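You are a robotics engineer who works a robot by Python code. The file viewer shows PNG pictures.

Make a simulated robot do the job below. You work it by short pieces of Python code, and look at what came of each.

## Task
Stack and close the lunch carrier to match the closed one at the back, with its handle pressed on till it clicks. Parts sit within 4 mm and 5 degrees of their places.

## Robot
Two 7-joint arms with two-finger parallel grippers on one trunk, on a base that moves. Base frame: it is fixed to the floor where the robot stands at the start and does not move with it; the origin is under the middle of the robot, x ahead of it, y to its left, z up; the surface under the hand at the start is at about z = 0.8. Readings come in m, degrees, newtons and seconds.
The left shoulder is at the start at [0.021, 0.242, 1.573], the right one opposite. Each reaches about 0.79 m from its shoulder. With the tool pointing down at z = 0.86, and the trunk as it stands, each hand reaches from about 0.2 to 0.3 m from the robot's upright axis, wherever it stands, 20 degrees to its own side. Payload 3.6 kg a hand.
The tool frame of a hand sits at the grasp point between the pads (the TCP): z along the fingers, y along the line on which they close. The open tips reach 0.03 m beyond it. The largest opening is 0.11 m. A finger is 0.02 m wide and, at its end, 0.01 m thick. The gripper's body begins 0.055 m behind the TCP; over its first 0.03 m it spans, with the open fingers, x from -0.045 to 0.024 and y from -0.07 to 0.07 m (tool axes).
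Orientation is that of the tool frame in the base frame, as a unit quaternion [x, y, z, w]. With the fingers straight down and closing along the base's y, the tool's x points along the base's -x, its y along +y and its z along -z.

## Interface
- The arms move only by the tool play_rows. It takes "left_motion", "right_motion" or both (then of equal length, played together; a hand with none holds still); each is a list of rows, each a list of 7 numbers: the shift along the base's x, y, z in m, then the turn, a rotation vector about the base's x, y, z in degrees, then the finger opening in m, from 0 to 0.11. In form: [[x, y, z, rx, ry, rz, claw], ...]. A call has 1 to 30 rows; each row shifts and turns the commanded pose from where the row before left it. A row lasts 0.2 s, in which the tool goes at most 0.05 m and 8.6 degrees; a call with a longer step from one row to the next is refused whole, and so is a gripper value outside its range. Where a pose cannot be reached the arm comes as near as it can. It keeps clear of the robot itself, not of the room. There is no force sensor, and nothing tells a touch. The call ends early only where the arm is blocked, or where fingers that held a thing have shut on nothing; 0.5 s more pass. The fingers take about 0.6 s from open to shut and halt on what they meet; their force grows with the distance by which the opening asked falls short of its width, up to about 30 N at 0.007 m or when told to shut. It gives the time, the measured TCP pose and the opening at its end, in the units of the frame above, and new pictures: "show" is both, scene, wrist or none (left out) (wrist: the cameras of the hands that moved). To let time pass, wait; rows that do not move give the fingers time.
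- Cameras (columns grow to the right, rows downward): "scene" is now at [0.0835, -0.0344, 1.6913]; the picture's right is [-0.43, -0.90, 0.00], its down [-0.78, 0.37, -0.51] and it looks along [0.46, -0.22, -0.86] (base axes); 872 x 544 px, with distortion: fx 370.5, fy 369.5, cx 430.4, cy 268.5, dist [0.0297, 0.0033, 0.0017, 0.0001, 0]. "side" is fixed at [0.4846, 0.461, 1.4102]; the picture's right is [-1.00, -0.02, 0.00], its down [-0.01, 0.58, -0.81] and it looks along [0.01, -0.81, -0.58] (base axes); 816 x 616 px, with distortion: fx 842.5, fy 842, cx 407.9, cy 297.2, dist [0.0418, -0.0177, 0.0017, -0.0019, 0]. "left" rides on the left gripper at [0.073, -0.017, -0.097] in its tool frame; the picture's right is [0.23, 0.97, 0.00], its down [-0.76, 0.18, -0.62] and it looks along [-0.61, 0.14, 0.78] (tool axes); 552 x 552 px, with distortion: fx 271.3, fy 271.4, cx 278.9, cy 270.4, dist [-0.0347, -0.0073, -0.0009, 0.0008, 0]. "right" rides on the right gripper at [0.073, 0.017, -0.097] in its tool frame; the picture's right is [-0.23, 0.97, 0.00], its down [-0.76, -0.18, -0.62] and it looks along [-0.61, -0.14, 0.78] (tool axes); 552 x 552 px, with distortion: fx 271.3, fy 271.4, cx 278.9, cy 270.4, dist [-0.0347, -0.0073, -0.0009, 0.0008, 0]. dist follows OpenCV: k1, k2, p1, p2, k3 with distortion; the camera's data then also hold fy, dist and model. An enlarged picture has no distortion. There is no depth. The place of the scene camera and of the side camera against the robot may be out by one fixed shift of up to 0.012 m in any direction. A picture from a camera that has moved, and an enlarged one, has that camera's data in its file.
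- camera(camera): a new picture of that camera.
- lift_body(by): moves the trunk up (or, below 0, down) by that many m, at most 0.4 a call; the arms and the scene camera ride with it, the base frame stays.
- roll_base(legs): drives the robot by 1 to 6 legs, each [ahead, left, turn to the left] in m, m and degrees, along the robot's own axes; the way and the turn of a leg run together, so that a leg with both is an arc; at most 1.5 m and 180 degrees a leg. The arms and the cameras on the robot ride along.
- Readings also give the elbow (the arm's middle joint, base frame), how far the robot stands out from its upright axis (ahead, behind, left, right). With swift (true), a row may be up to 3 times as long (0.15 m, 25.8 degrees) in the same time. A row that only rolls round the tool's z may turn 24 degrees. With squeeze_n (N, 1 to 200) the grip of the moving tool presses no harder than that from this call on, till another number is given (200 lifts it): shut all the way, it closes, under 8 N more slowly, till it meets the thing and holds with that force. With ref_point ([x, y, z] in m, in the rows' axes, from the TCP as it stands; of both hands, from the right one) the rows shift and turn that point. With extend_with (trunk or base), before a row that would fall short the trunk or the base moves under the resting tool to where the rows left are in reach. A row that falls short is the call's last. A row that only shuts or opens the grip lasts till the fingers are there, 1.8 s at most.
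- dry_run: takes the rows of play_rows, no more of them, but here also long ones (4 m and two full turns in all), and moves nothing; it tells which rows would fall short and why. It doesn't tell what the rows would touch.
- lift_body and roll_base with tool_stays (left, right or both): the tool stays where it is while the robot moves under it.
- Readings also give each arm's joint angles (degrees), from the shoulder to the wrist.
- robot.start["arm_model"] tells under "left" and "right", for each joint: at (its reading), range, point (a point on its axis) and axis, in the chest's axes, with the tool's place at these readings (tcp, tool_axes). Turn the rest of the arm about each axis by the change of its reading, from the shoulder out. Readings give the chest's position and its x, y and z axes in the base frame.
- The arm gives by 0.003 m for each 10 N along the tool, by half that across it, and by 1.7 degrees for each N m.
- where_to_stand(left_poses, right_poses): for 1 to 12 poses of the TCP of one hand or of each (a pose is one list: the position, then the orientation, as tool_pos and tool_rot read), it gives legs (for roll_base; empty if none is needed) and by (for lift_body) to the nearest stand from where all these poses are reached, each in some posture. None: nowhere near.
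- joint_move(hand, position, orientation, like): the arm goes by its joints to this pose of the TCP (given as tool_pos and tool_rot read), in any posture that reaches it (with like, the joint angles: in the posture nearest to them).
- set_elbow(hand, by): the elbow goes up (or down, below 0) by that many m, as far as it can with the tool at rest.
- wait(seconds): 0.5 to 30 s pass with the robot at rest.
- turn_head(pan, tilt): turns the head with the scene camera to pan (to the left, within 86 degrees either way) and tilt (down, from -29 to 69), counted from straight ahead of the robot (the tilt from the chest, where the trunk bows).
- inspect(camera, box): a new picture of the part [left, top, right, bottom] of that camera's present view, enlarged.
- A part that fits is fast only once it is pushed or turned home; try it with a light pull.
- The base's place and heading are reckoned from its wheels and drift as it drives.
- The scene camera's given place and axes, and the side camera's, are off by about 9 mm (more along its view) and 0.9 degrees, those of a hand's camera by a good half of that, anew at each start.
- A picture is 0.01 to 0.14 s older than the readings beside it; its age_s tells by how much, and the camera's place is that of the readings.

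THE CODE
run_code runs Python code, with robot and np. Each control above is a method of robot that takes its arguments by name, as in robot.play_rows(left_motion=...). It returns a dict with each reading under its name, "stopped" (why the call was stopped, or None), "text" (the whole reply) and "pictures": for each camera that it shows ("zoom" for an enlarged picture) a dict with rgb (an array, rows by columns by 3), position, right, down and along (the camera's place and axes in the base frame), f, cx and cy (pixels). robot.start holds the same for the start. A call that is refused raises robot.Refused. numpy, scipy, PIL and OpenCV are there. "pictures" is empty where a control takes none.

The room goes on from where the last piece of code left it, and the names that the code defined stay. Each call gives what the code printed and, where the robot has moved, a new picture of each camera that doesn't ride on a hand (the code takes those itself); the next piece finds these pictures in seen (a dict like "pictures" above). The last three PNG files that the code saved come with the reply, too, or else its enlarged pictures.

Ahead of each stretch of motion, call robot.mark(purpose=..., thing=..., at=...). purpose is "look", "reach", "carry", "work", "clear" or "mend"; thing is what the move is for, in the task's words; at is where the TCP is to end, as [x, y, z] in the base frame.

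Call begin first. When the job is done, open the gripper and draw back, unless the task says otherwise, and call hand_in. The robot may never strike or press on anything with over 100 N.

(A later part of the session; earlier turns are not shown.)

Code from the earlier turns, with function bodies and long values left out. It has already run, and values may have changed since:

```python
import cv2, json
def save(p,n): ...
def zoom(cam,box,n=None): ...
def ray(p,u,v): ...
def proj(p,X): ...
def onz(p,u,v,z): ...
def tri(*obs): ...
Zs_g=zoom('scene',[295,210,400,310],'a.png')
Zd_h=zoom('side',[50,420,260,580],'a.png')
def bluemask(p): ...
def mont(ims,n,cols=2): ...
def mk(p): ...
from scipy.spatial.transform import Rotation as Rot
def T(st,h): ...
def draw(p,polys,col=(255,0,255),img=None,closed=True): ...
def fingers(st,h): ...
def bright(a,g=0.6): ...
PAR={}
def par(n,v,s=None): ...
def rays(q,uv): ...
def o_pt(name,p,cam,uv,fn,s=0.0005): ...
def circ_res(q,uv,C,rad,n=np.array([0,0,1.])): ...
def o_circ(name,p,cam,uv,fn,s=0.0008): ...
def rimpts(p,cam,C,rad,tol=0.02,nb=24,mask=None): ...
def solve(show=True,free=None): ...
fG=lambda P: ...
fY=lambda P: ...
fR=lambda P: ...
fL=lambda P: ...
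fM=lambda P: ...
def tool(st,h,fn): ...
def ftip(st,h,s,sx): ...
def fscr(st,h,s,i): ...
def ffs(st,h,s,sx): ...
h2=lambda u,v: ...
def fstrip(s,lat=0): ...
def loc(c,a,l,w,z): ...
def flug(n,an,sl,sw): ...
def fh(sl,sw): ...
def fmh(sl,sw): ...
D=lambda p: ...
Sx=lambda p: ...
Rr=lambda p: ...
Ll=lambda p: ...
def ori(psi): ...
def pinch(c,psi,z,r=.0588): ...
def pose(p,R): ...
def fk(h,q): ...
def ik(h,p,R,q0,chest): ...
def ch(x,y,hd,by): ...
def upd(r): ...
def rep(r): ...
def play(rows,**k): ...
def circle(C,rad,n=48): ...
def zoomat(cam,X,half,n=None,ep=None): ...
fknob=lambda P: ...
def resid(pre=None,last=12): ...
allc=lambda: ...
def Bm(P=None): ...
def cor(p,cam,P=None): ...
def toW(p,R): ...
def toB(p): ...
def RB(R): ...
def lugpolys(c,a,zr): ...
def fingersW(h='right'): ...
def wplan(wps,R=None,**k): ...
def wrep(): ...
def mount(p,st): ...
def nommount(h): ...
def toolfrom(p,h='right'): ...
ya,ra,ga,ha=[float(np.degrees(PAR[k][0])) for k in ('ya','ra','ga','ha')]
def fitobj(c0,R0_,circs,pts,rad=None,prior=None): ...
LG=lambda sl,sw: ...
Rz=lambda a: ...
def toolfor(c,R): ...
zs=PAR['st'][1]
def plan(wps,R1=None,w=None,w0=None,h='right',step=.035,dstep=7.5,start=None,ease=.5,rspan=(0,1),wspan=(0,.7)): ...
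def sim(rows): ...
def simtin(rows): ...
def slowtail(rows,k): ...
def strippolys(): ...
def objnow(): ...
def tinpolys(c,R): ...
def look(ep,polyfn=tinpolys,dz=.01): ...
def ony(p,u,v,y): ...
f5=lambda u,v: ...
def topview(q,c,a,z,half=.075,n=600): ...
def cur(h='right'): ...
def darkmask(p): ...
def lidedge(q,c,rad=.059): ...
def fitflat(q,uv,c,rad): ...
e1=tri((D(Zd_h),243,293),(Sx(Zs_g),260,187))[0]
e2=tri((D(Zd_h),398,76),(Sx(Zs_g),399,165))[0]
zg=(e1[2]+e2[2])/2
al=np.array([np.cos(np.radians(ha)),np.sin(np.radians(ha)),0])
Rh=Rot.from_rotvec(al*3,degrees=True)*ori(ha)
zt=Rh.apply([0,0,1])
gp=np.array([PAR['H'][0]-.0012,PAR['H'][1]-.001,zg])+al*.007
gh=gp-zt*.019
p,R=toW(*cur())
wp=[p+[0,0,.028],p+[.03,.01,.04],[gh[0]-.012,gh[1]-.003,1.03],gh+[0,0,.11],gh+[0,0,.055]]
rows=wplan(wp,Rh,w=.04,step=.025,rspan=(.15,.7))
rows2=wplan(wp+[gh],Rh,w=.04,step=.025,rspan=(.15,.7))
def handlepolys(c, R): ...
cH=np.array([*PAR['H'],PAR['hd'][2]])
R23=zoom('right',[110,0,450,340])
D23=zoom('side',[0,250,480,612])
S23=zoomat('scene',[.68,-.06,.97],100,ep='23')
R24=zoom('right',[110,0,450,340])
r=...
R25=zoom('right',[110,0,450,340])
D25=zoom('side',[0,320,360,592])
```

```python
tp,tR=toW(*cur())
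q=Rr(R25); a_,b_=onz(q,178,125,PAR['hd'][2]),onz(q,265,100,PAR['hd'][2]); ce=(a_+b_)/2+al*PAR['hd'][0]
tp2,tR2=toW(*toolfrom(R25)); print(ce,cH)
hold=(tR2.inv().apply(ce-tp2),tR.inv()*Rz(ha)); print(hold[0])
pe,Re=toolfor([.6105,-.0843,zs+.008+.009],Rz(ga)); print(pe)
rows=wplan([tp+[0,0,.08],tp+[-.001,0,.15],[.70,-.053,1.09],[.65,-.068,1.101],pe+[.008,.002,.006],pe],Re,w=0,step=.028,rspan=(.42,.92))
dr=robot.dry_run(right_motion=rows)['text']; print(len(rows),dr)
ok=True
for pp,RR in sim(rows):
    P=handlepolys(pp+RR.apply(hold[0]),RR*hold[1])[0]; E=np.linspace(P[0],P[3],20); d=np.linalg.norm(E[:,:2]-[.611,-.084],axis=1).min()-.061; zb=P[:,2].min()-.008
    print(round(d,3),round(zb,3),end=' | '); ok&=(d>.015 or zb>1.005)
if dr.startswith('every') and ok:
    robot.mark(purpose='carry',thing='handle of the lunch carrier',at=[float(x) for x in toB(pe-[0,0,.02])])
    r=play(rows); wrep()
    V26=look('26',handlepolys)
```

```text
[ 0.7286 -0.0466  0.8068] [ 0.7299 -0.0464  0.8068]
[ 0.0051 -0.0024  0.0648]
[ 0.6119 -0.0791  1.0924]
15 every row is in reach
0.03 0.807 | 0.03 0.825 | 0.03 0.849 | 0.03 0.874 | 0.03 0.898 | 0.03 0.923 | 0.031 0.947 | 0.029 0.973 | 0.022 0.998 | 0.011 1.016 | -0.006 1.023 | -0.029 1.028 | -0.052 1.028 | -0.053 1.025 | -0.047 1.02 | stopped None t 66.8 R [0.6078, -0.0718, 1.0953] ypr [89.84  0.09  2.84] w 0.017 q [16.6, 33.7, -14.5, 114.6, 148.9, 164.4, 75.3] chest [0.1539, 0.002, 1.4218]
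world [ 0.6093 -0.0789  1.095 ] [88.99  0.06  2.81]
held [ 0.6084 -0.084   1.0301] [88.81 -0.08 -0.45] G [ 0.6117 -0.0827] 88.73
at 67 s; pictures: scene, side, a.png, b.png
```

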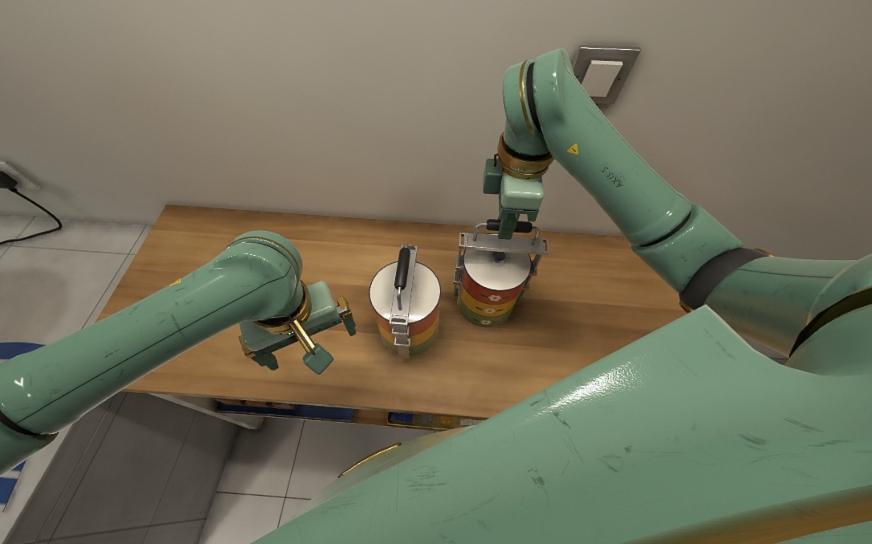

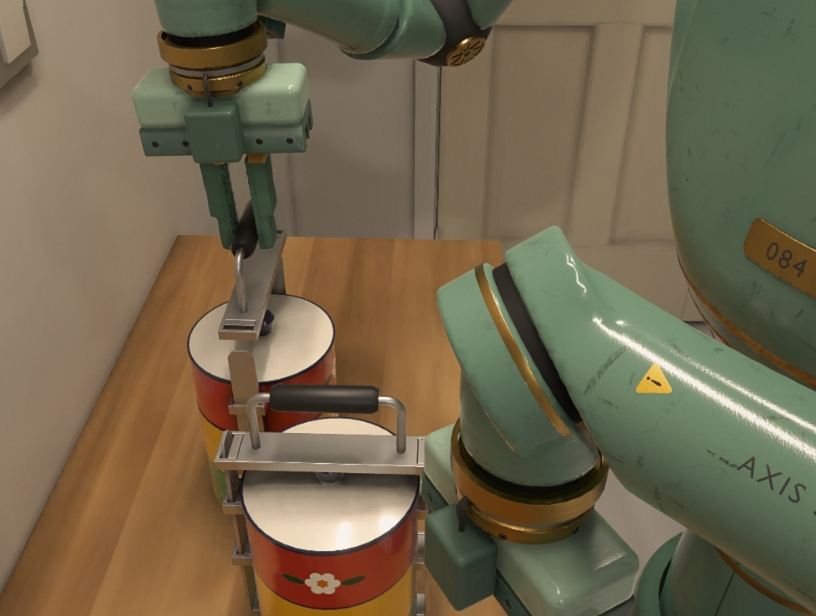

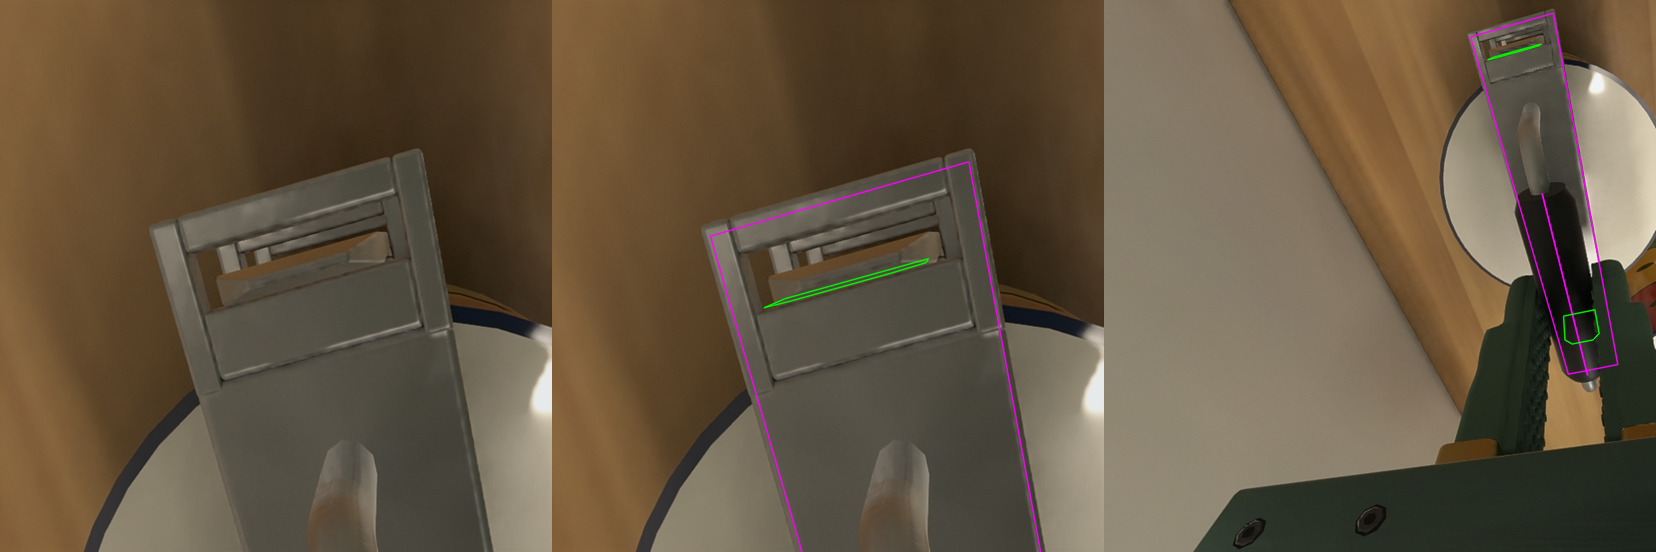

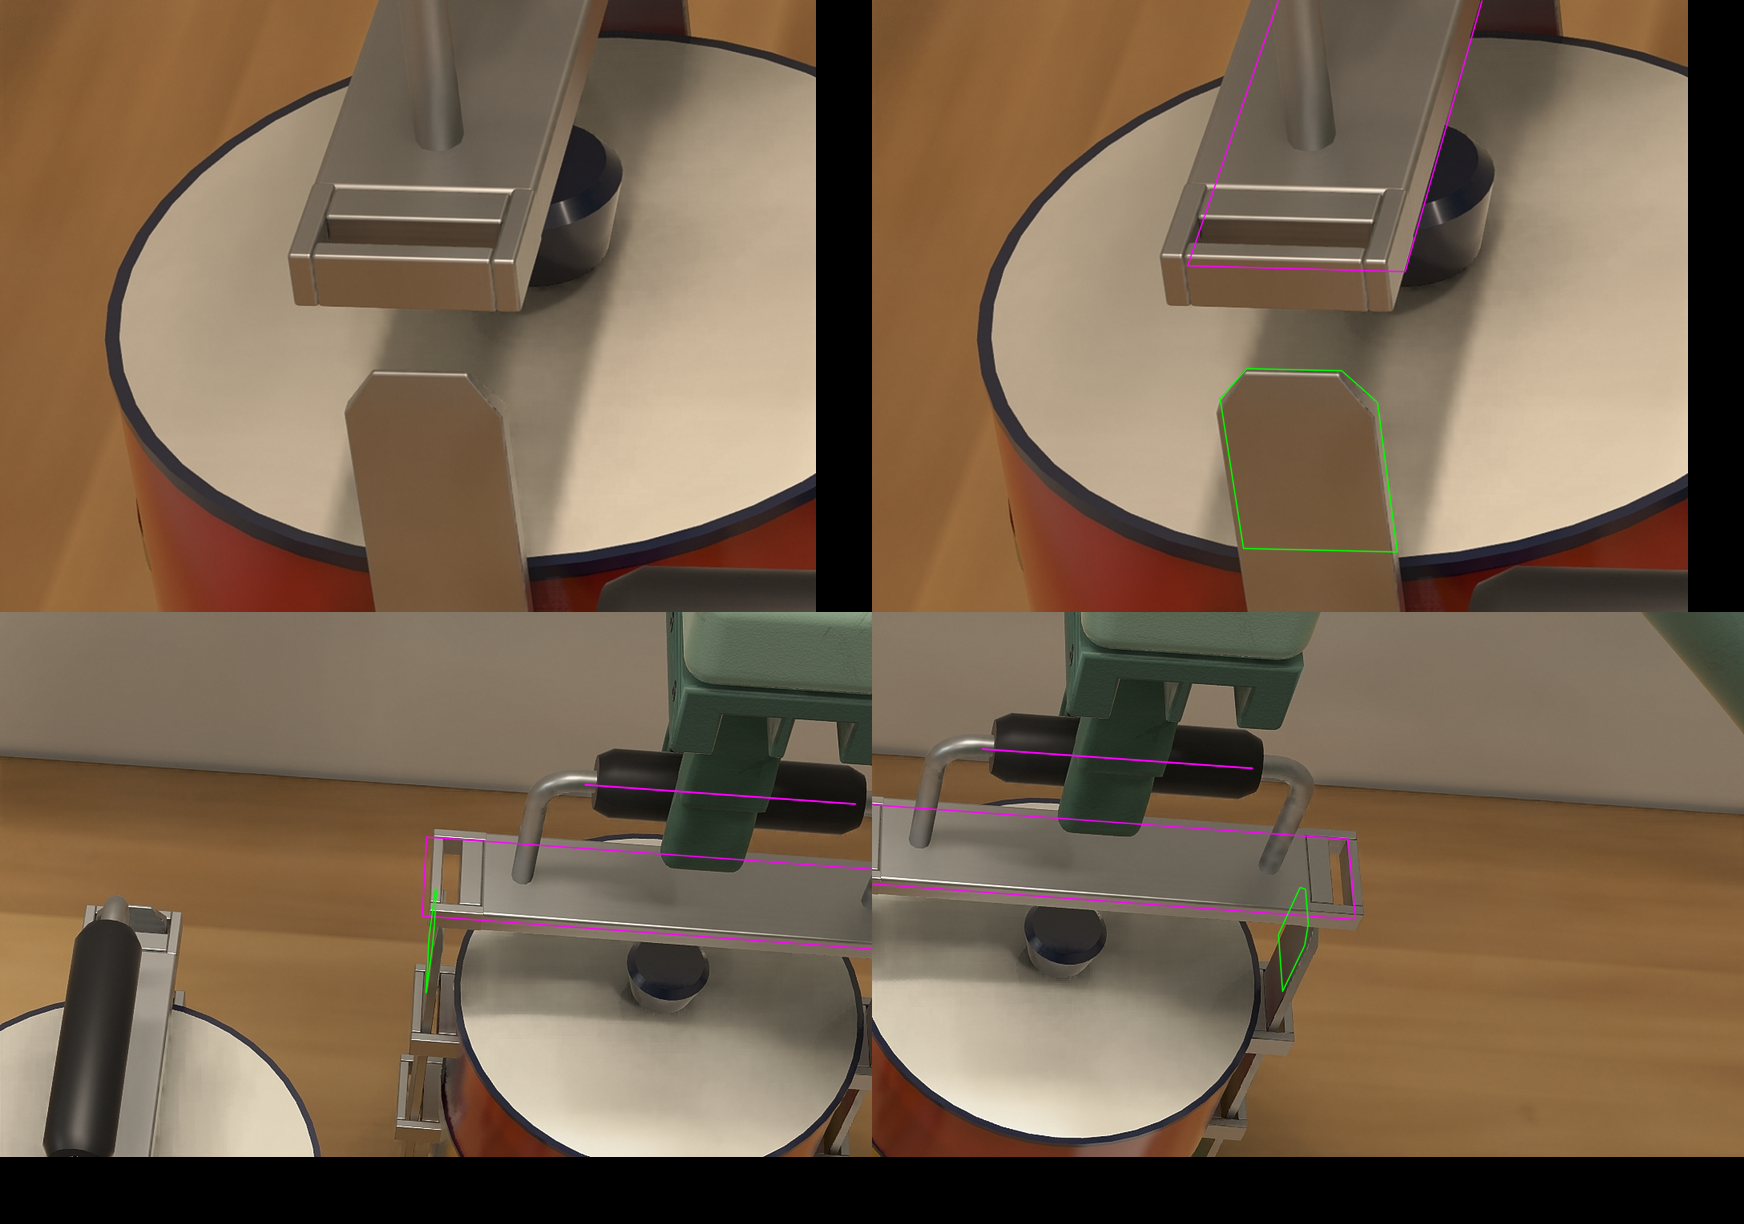

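```python
c,R=objnow(); zl=c[2]+.0005
q=Rr(V26['rm']); sl=np.array([onz(q,*uv,zl) for uv in [(189,254),(396,194),(410,258),(206,317)]]).mean(0); st_=onz(q,300,274,zs); print('hand',sl,st_,st_-sl)
q=D(V26['dp']); print('side',ony(q,402,258,-.0845+.073),ony(q,421,372,-.0827+.0672))
q=Sx(V26['sp']); s2=np.mean([onz(q,*uv,zl) for uv in [(445,226),(462,227),(459,293),(441,291)]],0); print('scene',s2,onz(q,442,279,zs))
mont([cv2.resize(V26['sp']['rgb'][190:370,370:520],None,fx=5,fy=5,interpolation=cv2.INTER_CUBIC)],'a.png',1)
```

```text
hand [ 0.607  -0.1527  1.0306] [ 0.6087 -0.1511  1.0106] [ 0.0017  0.0015 -0.02  ]
side [ 0.6127 -0.0115  1.0311] [ 0.6135 -0.0155  1.0098]
scene [ 0.6118 -0.0183  1.0306] [ 0.6189 -0.0171  1.0106]
at 67 s; pictures: a.png
```

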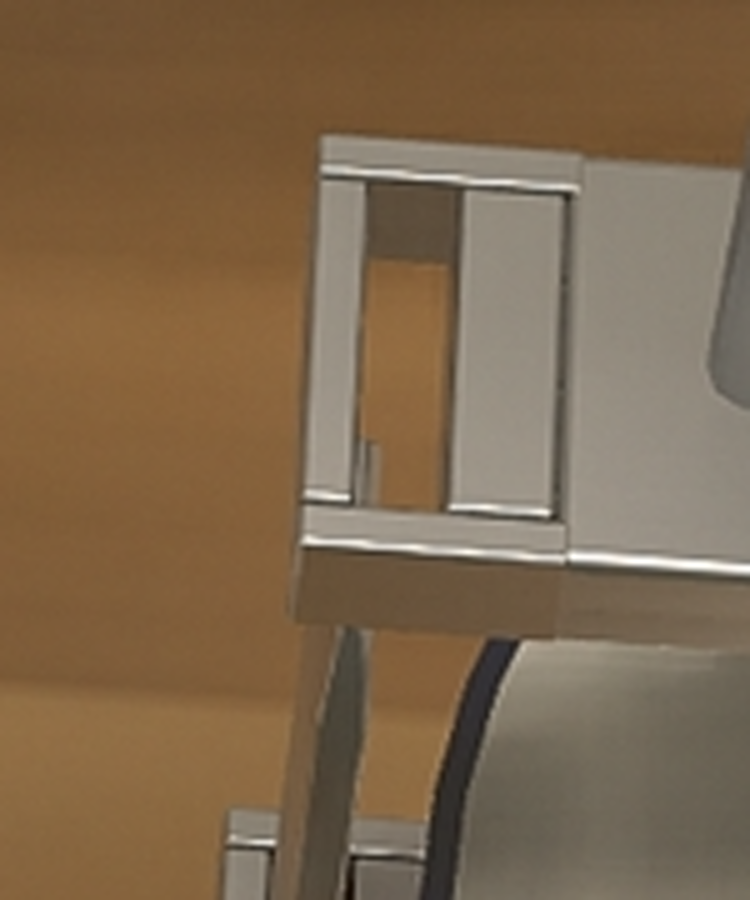

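```python
r=play([[.0005,.0008,-.004,0,0,0,0],[.0004,.0007,-.005,0,0,0,0]]); wrep()
V27=look('27',handlepolys,dz=0)
```

```text
stopped None t 67.6 R [0.6109, -0.0716, 1.0852] ypr [89.68  0.09  2.84] w 0.017 q [15.8, 32.0, -13.7, 113.2, 148.1, 162.5, 74.9] chest [0.1539, 0.0021, 1.4219]
world [ 0.612  -0.079   1.0855] [88.91  0.09  2.83]
held [ 0.6111 -0.0842  1.0206] [88.73 -0.05 -0.43] G [ 0.6117 -0.0827] 88.73
at 68 s; pictures: scene, side, a.png, b.png
```

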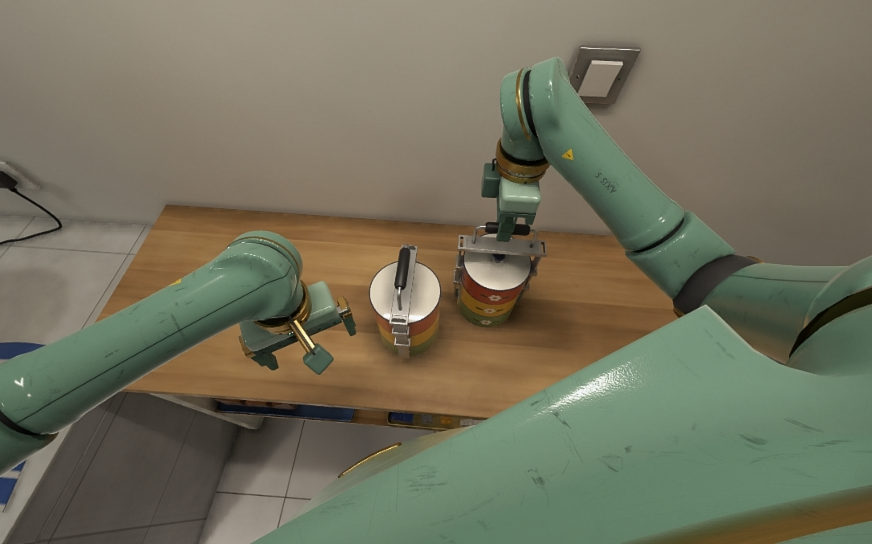

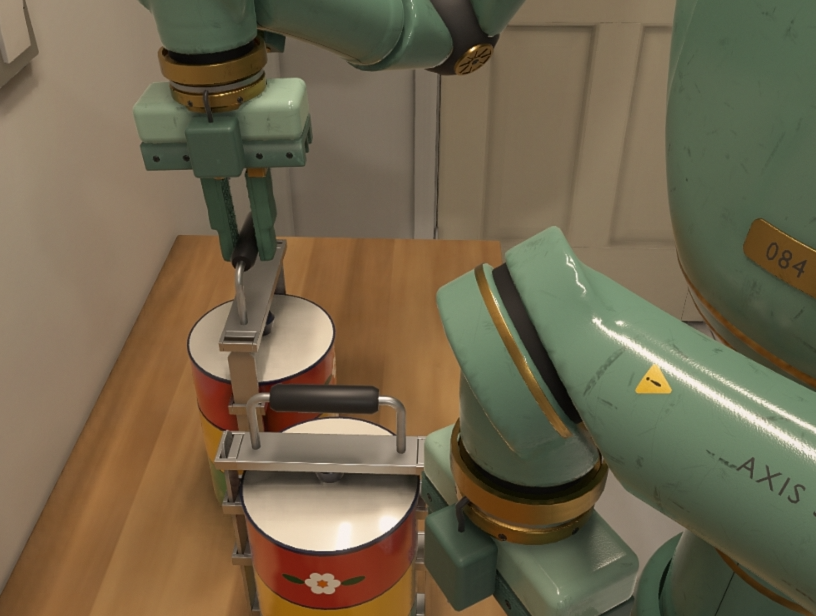

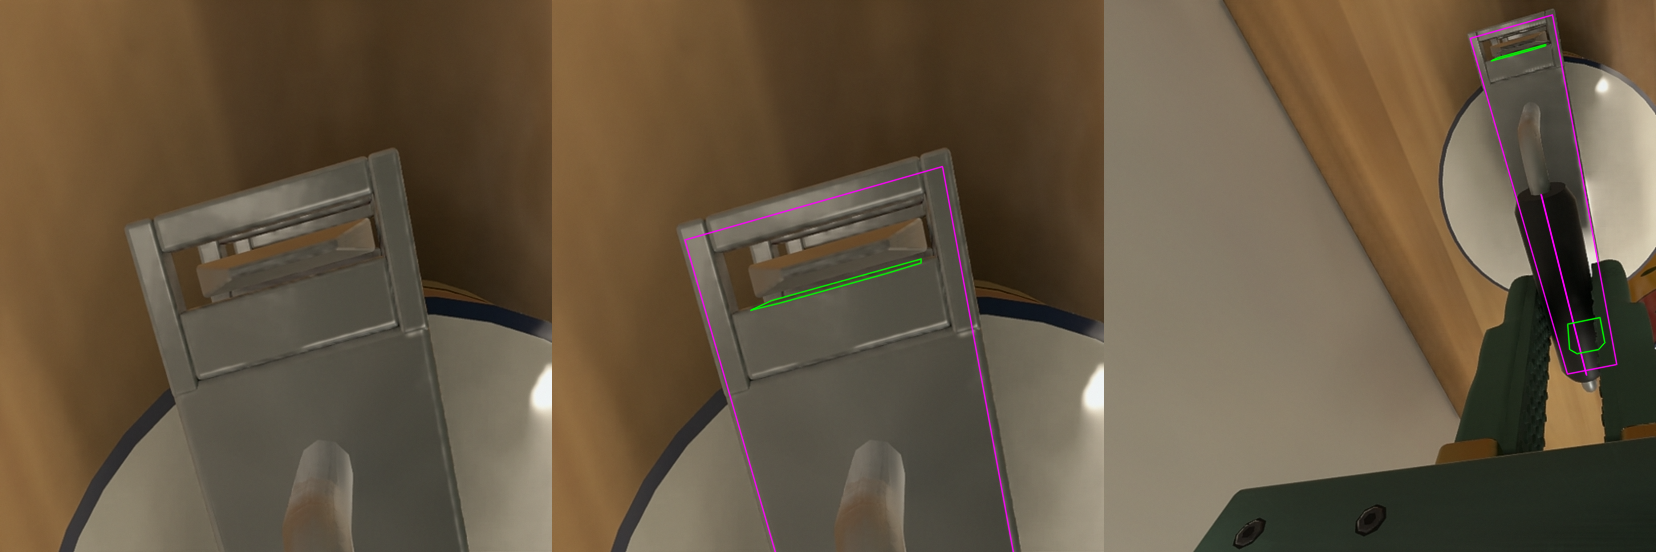

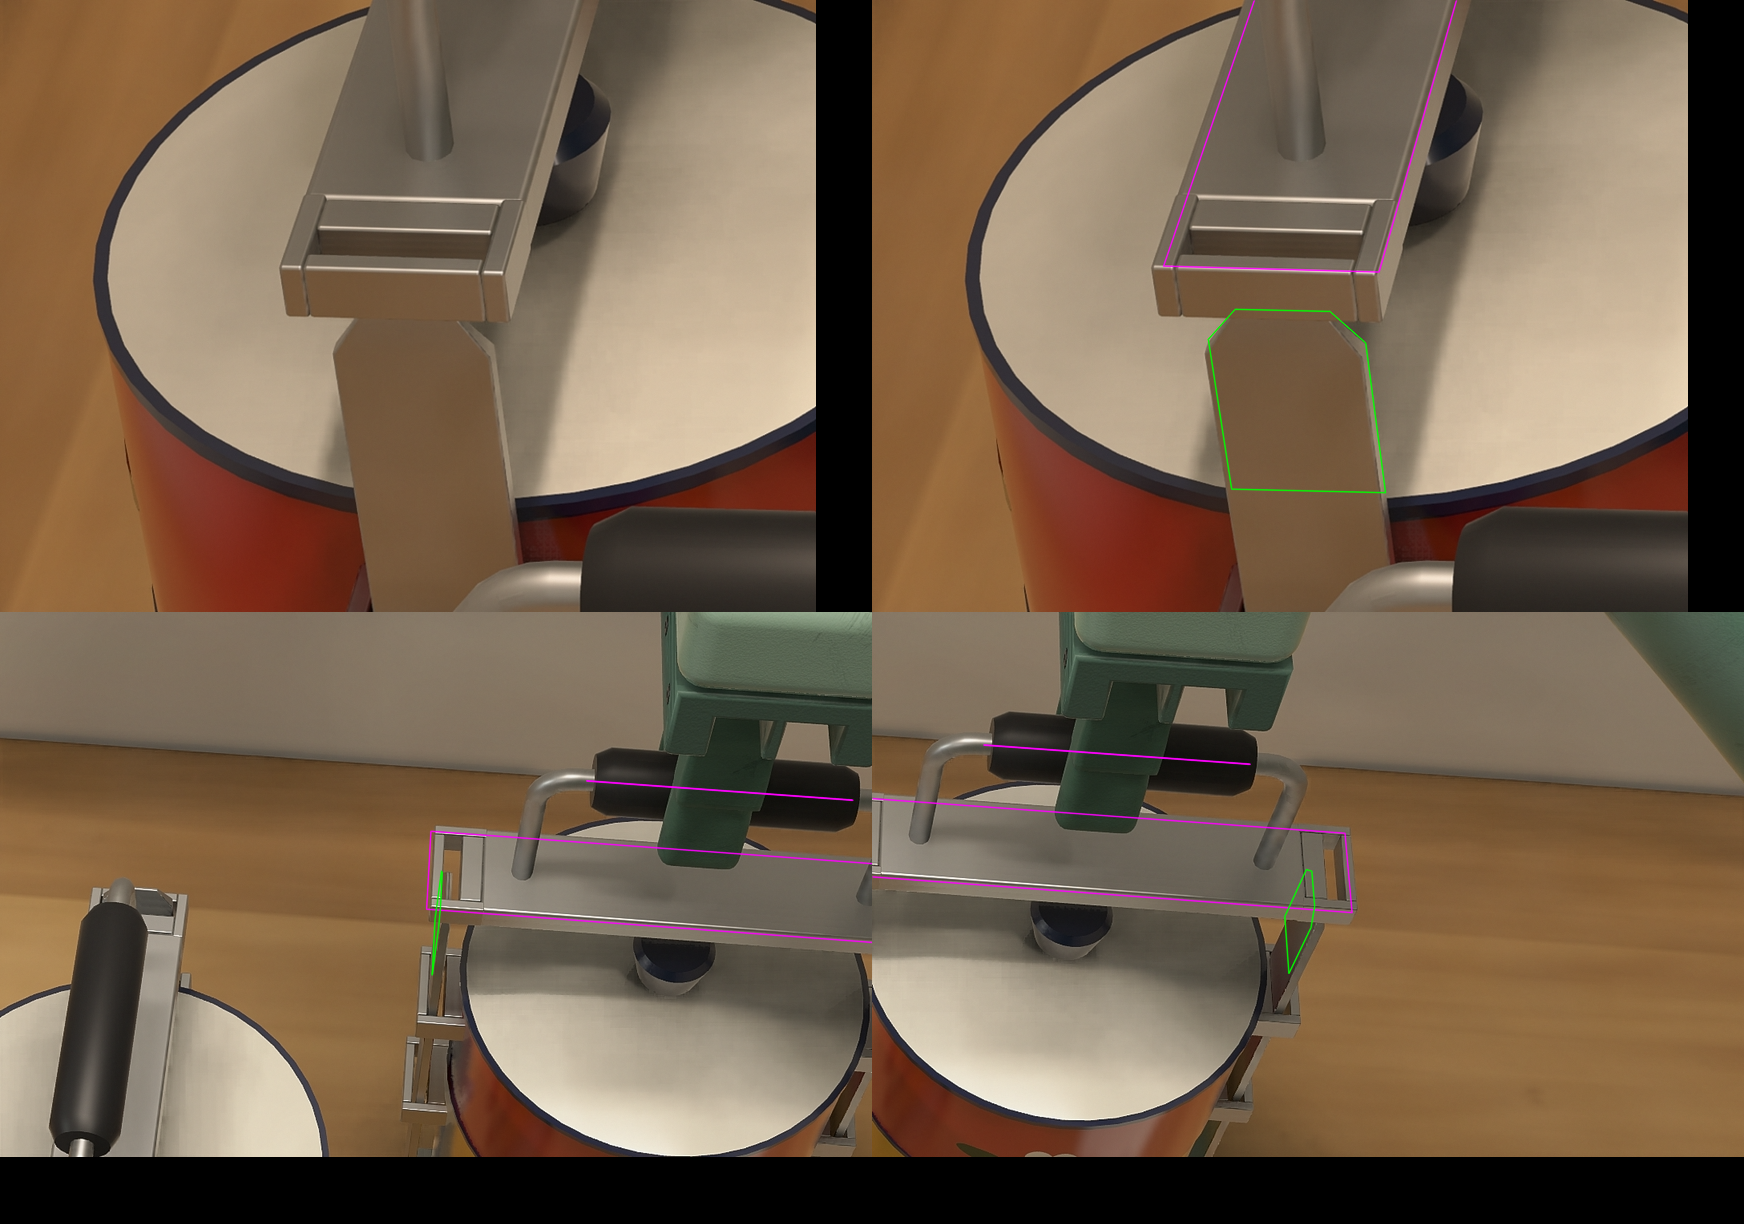

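```python
p,R=cur()
robot.mark(purpose='work',thing='handle of the lunch carrier',at=[float(x) for x in p-[0,0,.02]])
r=play([[.0002,.0003,-.003,0,0,0,0]]+[[0,0,-.0033,0,0,0,0]]*5); wrep()
V28=look('28',handlepolys,dz=0)
```

```text
stopped None t 69.1 R [0.6127, -0.0703, 1.0658] ypr [89.77  0.33  2.92] w 0.017 q [13.7, 28.6, -11.9, 111.1, 146.5, 158.7, 74.4] chest [0.1538, 0.002, 1.4219]
world [ 0.6129 -0.0771  1.0659] [88.96  0.34  2.93]
held [ 0.6119 -0.0825  1.0011] [88.79  0.2  -0.33] G [ 0.6117 -0.0827] 88.73
at 69 s; pictures: scene, side, a.png, b.png
```

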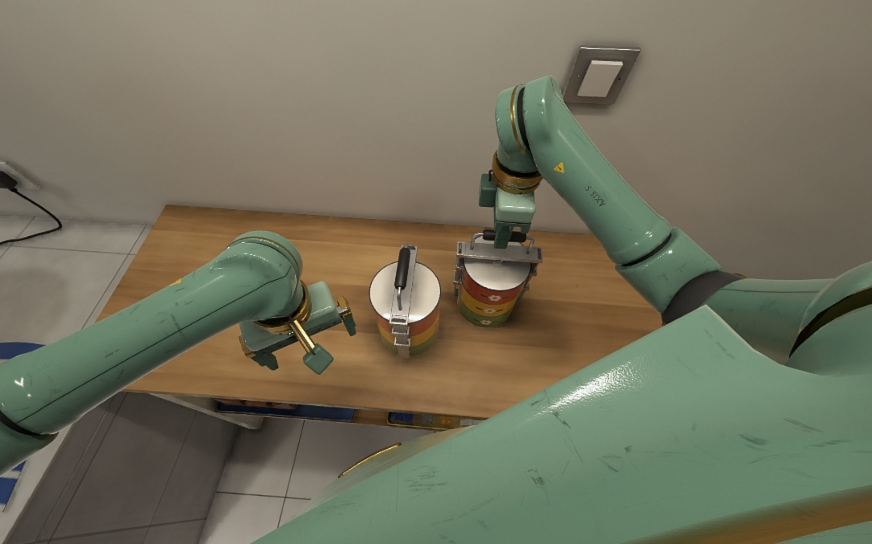

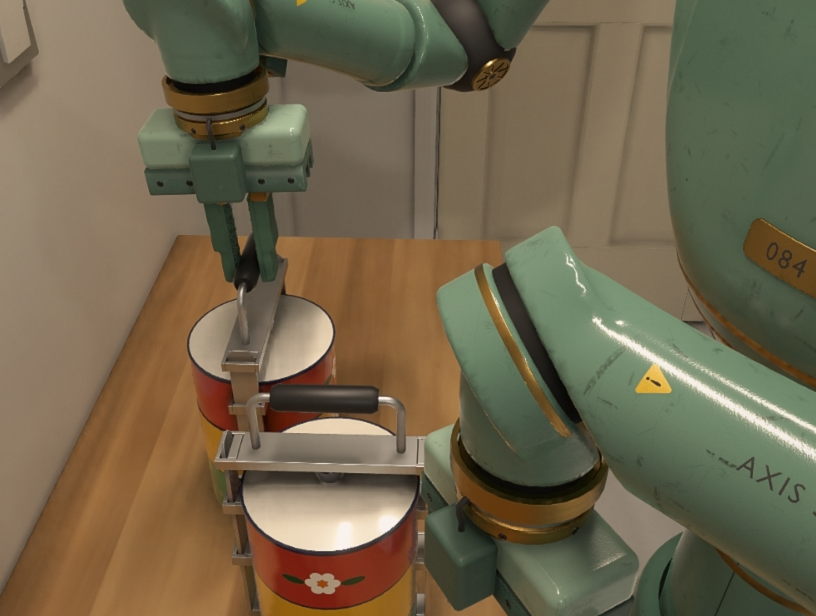

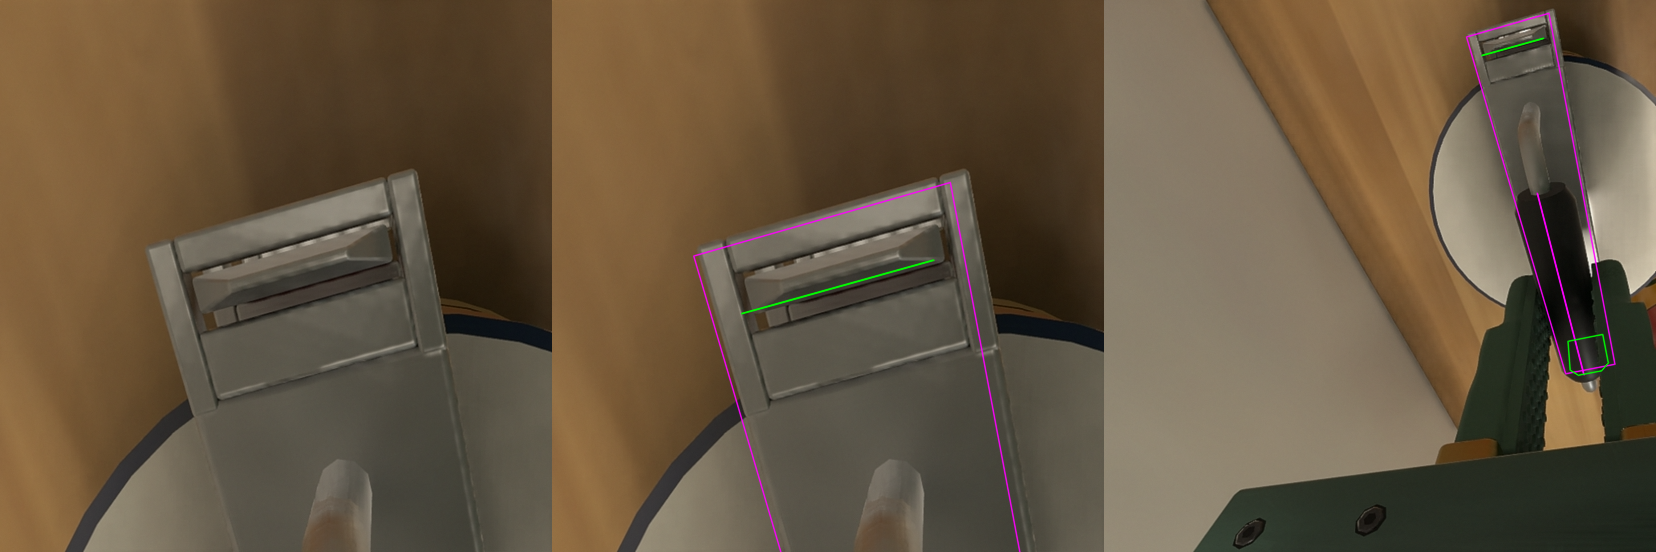

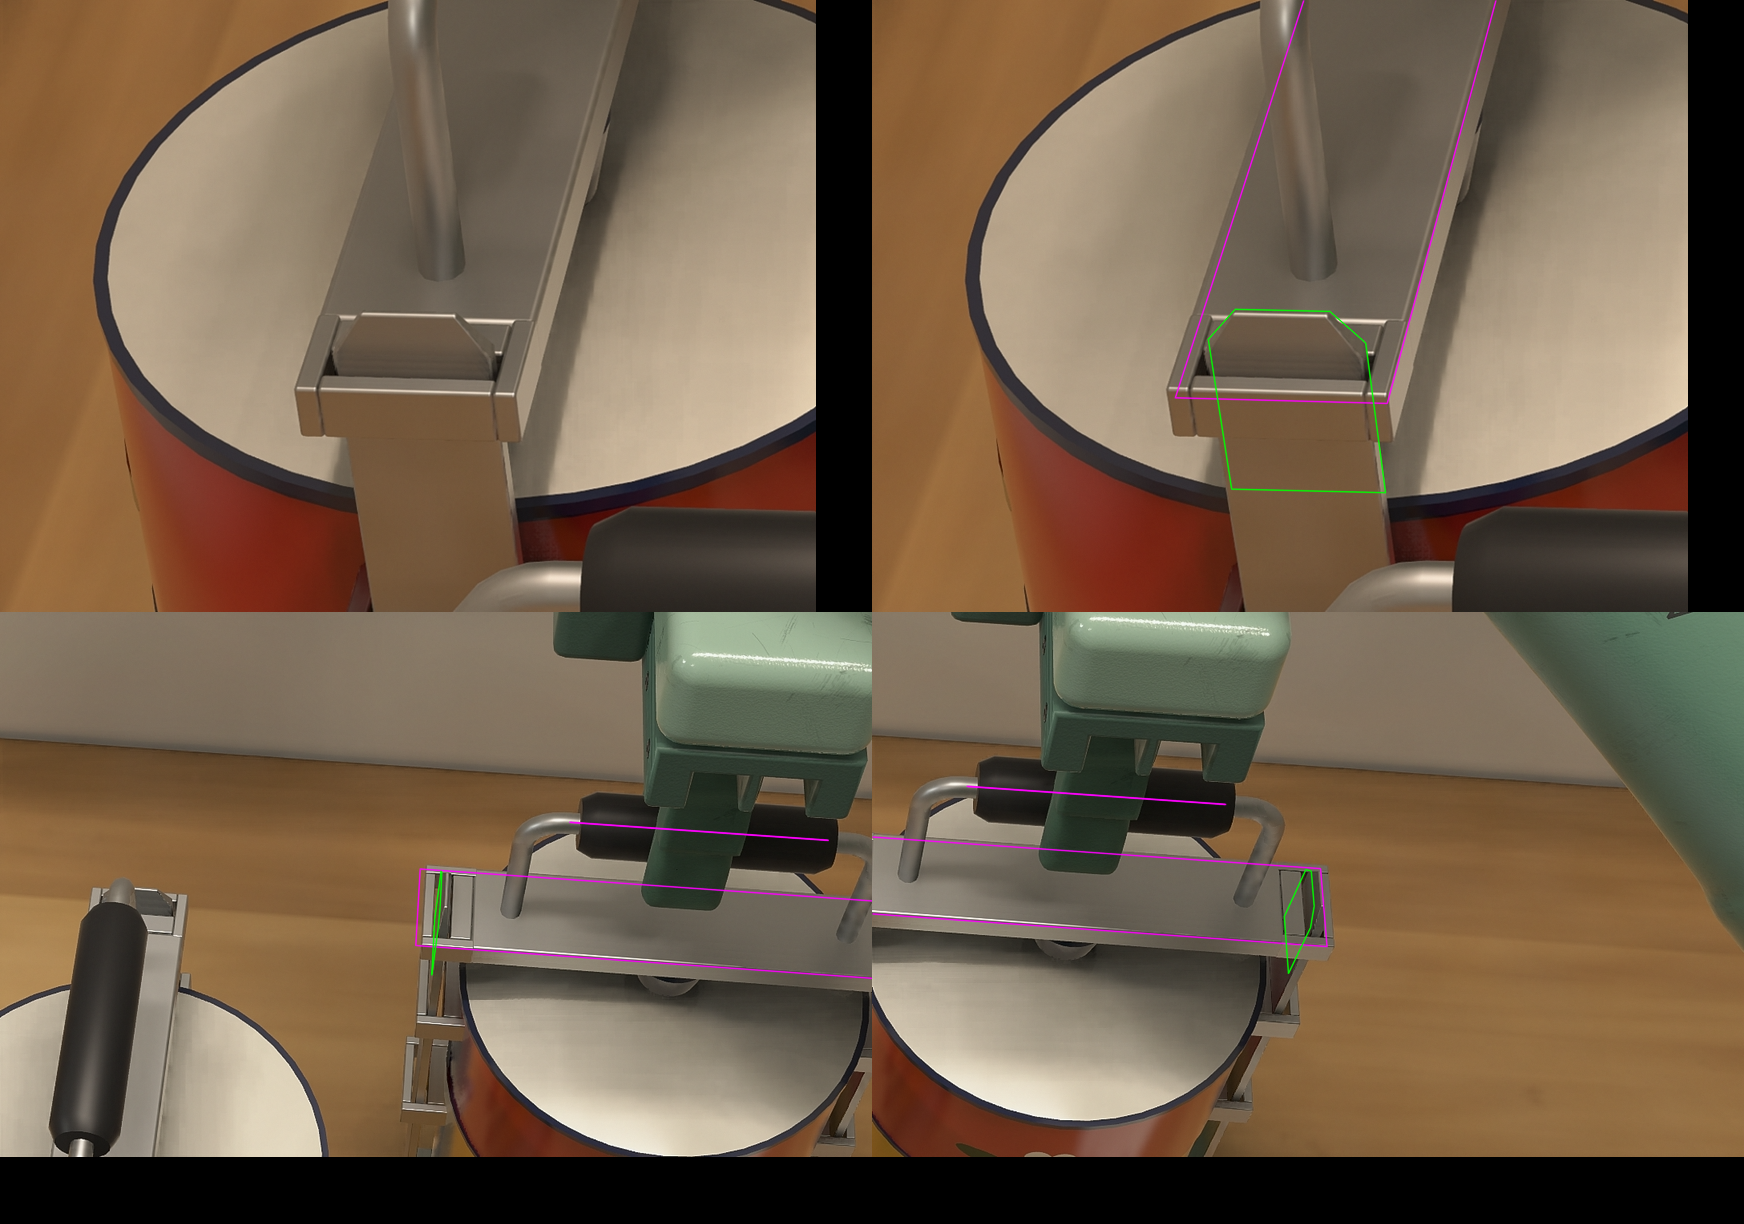

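```python
def fixedviews():
    return dict(d=zoom('side',[180,300,330,413]),s=zoom('scene',[425,225,570,335]),r=zoom('right',[110,30,410,330]))
F0=fixedviews()
r=play([[0,-.0004,-.002,0,0,0,0],[0,0,-.002,0,0,0,0],[0,0,-.002,0,0,0,0],[0,0,-.002,0,0,0,0],[0,0,0,0,0,0,0]]); wrep()
F1=fixedviews()
mont([F0['d']['rgb'],F1['d']['rgb'],F0['s']['rgb'],F1['s']['rgb']],'a.png'); mont([F0['r']['rgb'],F1['r']['rgb']],'b.png')
```

```text
stopped None t 70.1 R [0.6105, -0.0707, 1.0652] ypr [89.68  0.17  2.59] w 0.0171 q [13.4, 28.0, -11.2, 110.7, 146.4, 158.0, 74.0] chest [0.1505, 0.0024, 1.4225]
world [ 0.6116 -0.0774  1.0656] [88.93  0.12  2.63]
at 70 s; pictures: scene, side, a.png, b.png
```

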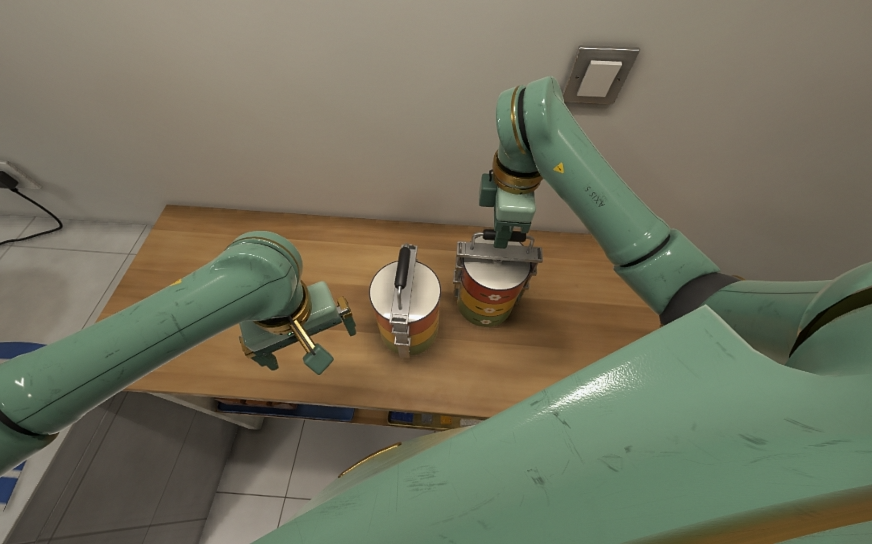

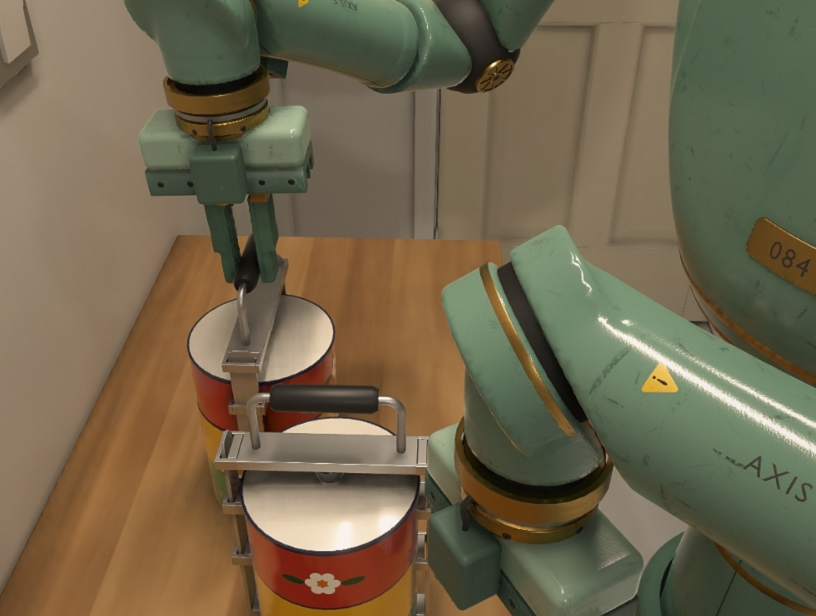

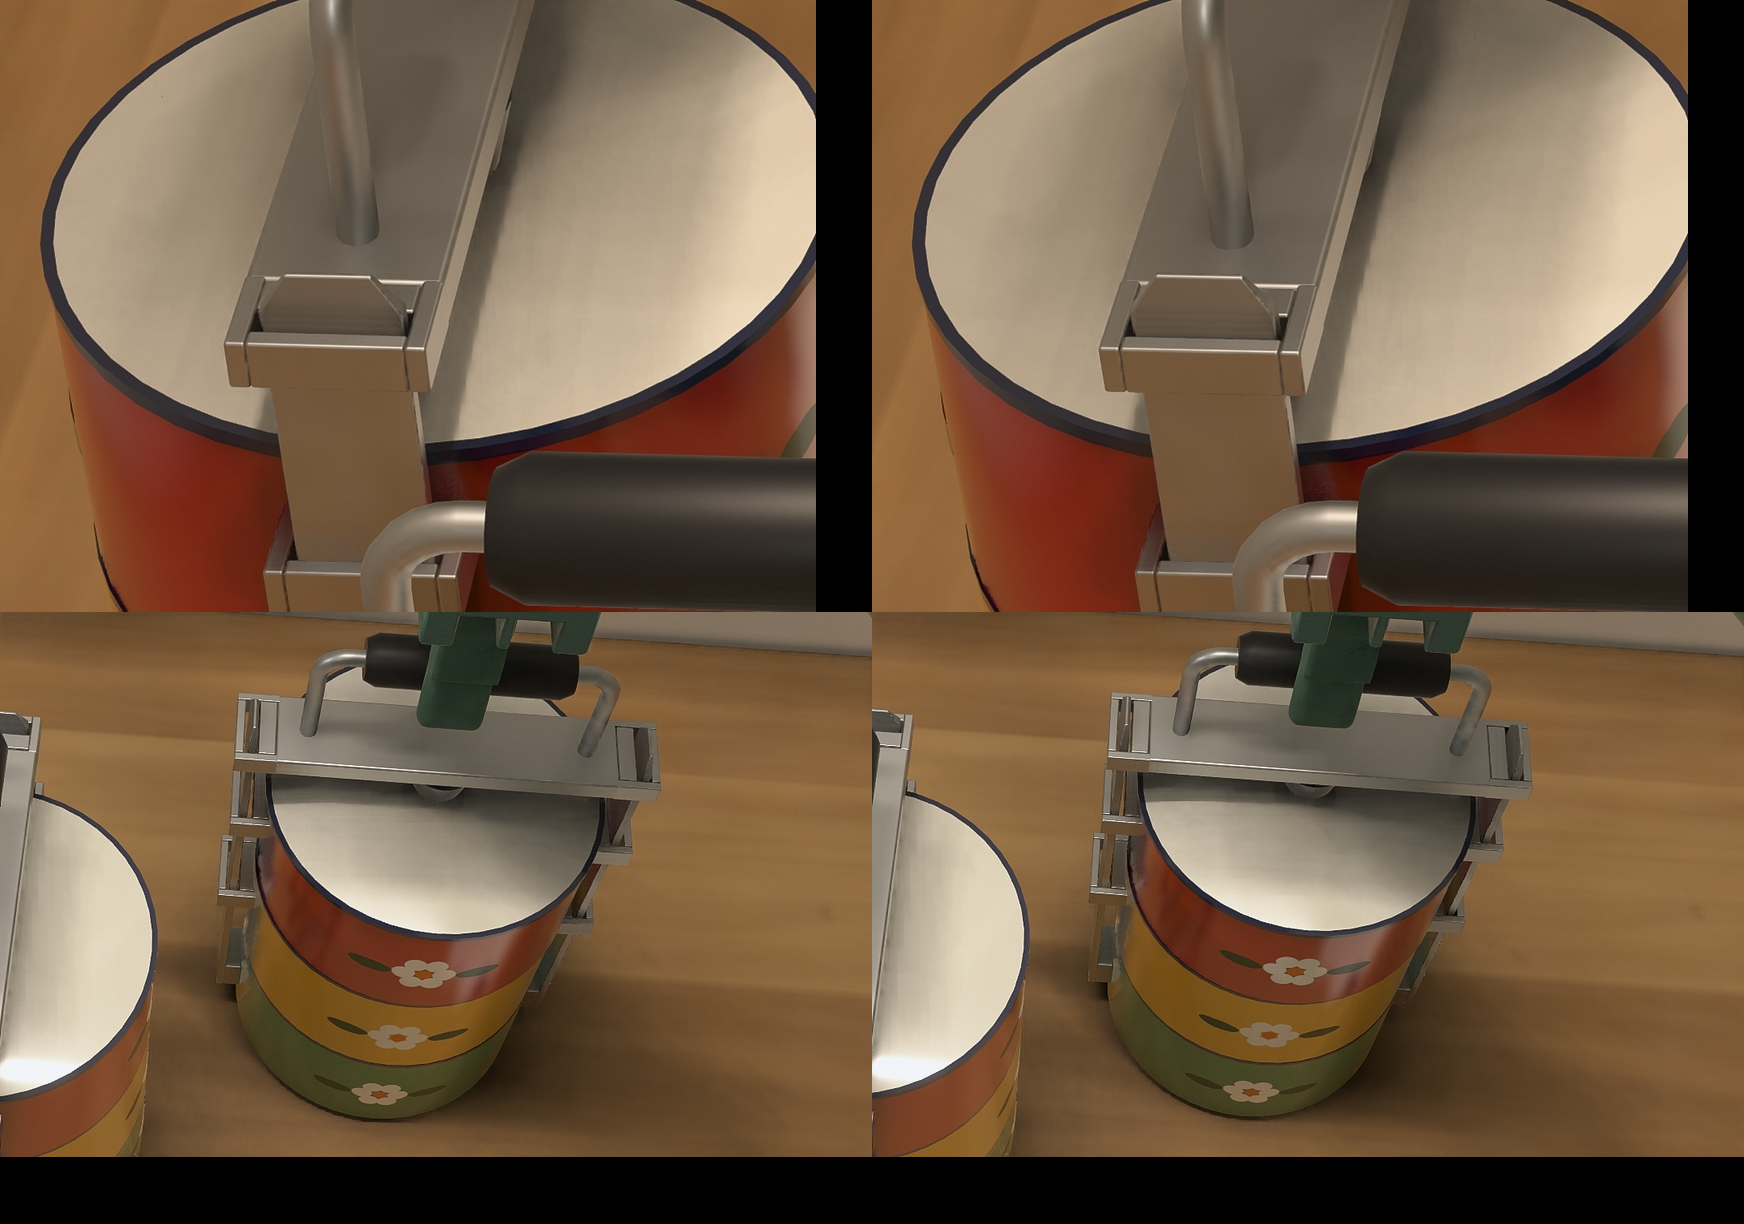

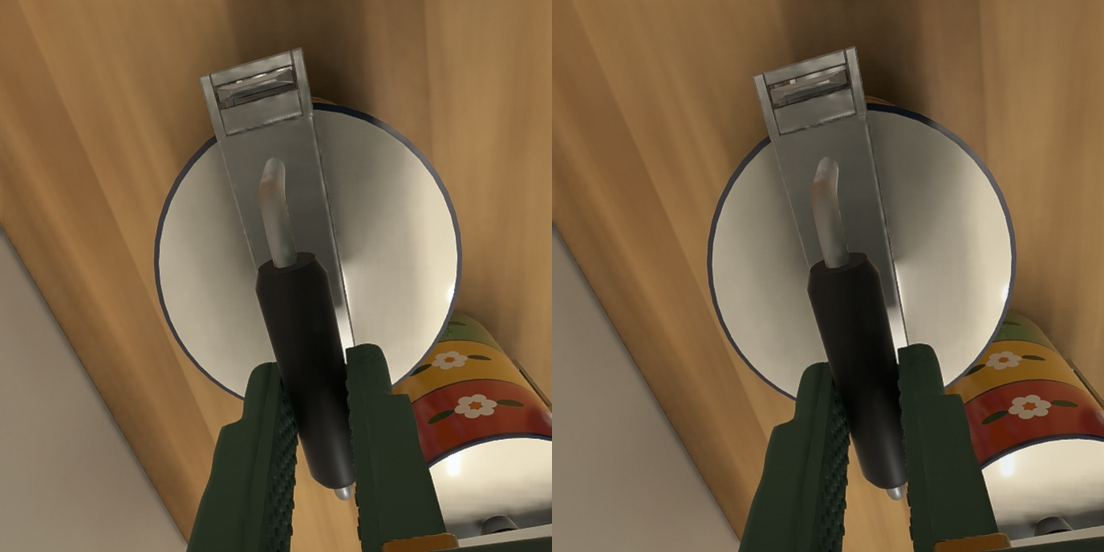

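```python
q=D(F1['d']); print('ours bar',ony(q,329,350,-.0827+.0733),'strip',ony(q,328,275,-.0827+.0672))
Zm=zoom('side',[380,410,480,486]); Zm2=zoom('side',[195,410,295,486]); Sm=zoom('scene',[365,225,445,350]); Sm['ep']='30'
mont([Zm2['rgb'],Zm['rgb']],'a.png')
F1['s']['ep']='30'; q=Sx(F1['s'])
print('ours tri',tri((q,234,146),(D(F1['d']),429,353)),tri((q,239,82),(D(F1['d']),228,347)), 'strip',tri((q,257,97),(D(F1['d']),328,275)))
mont([draw(Sx(Sm),handlepolys(np.array([*PAR['M'][:2],PAR['mz'][0]]),Rz(np.degrees(PAR['ma'][0]))))],'b.png',1)
print(PAR['mz'],zs)
mont([draw(D(p_),handlepolys(np.array([*PAR['M'][:2],PAR['mz'][0]]),Rz(np.degrees(PAR['ma'][0])))[:1]+[np.array([loc(PAR['M'],PAR['ma'][0],s*.0675,w,zs) for w in (-.006,.006)]) for s in (1,-1)]) for p_ in (Zm2,Zm)],'a.png')
```

```text
ours bar [ 0.6133 -0.0094  1.0014] strip [ 0.6135 -0.0155  1.0097]
ours tri (array([ 0.5999, -0.0106,  1.    ]), [0.1, 0.1]) (array([ 0.6278, -0.0118,  0.9996]), [0.1, 0.1]) strip (array([ 0.6145, -0.0175,  1.0086]), [0.7, 0.7])
[1.0014] 1.0106099614313973
at 70 s; pictures: b.png, a.png
```

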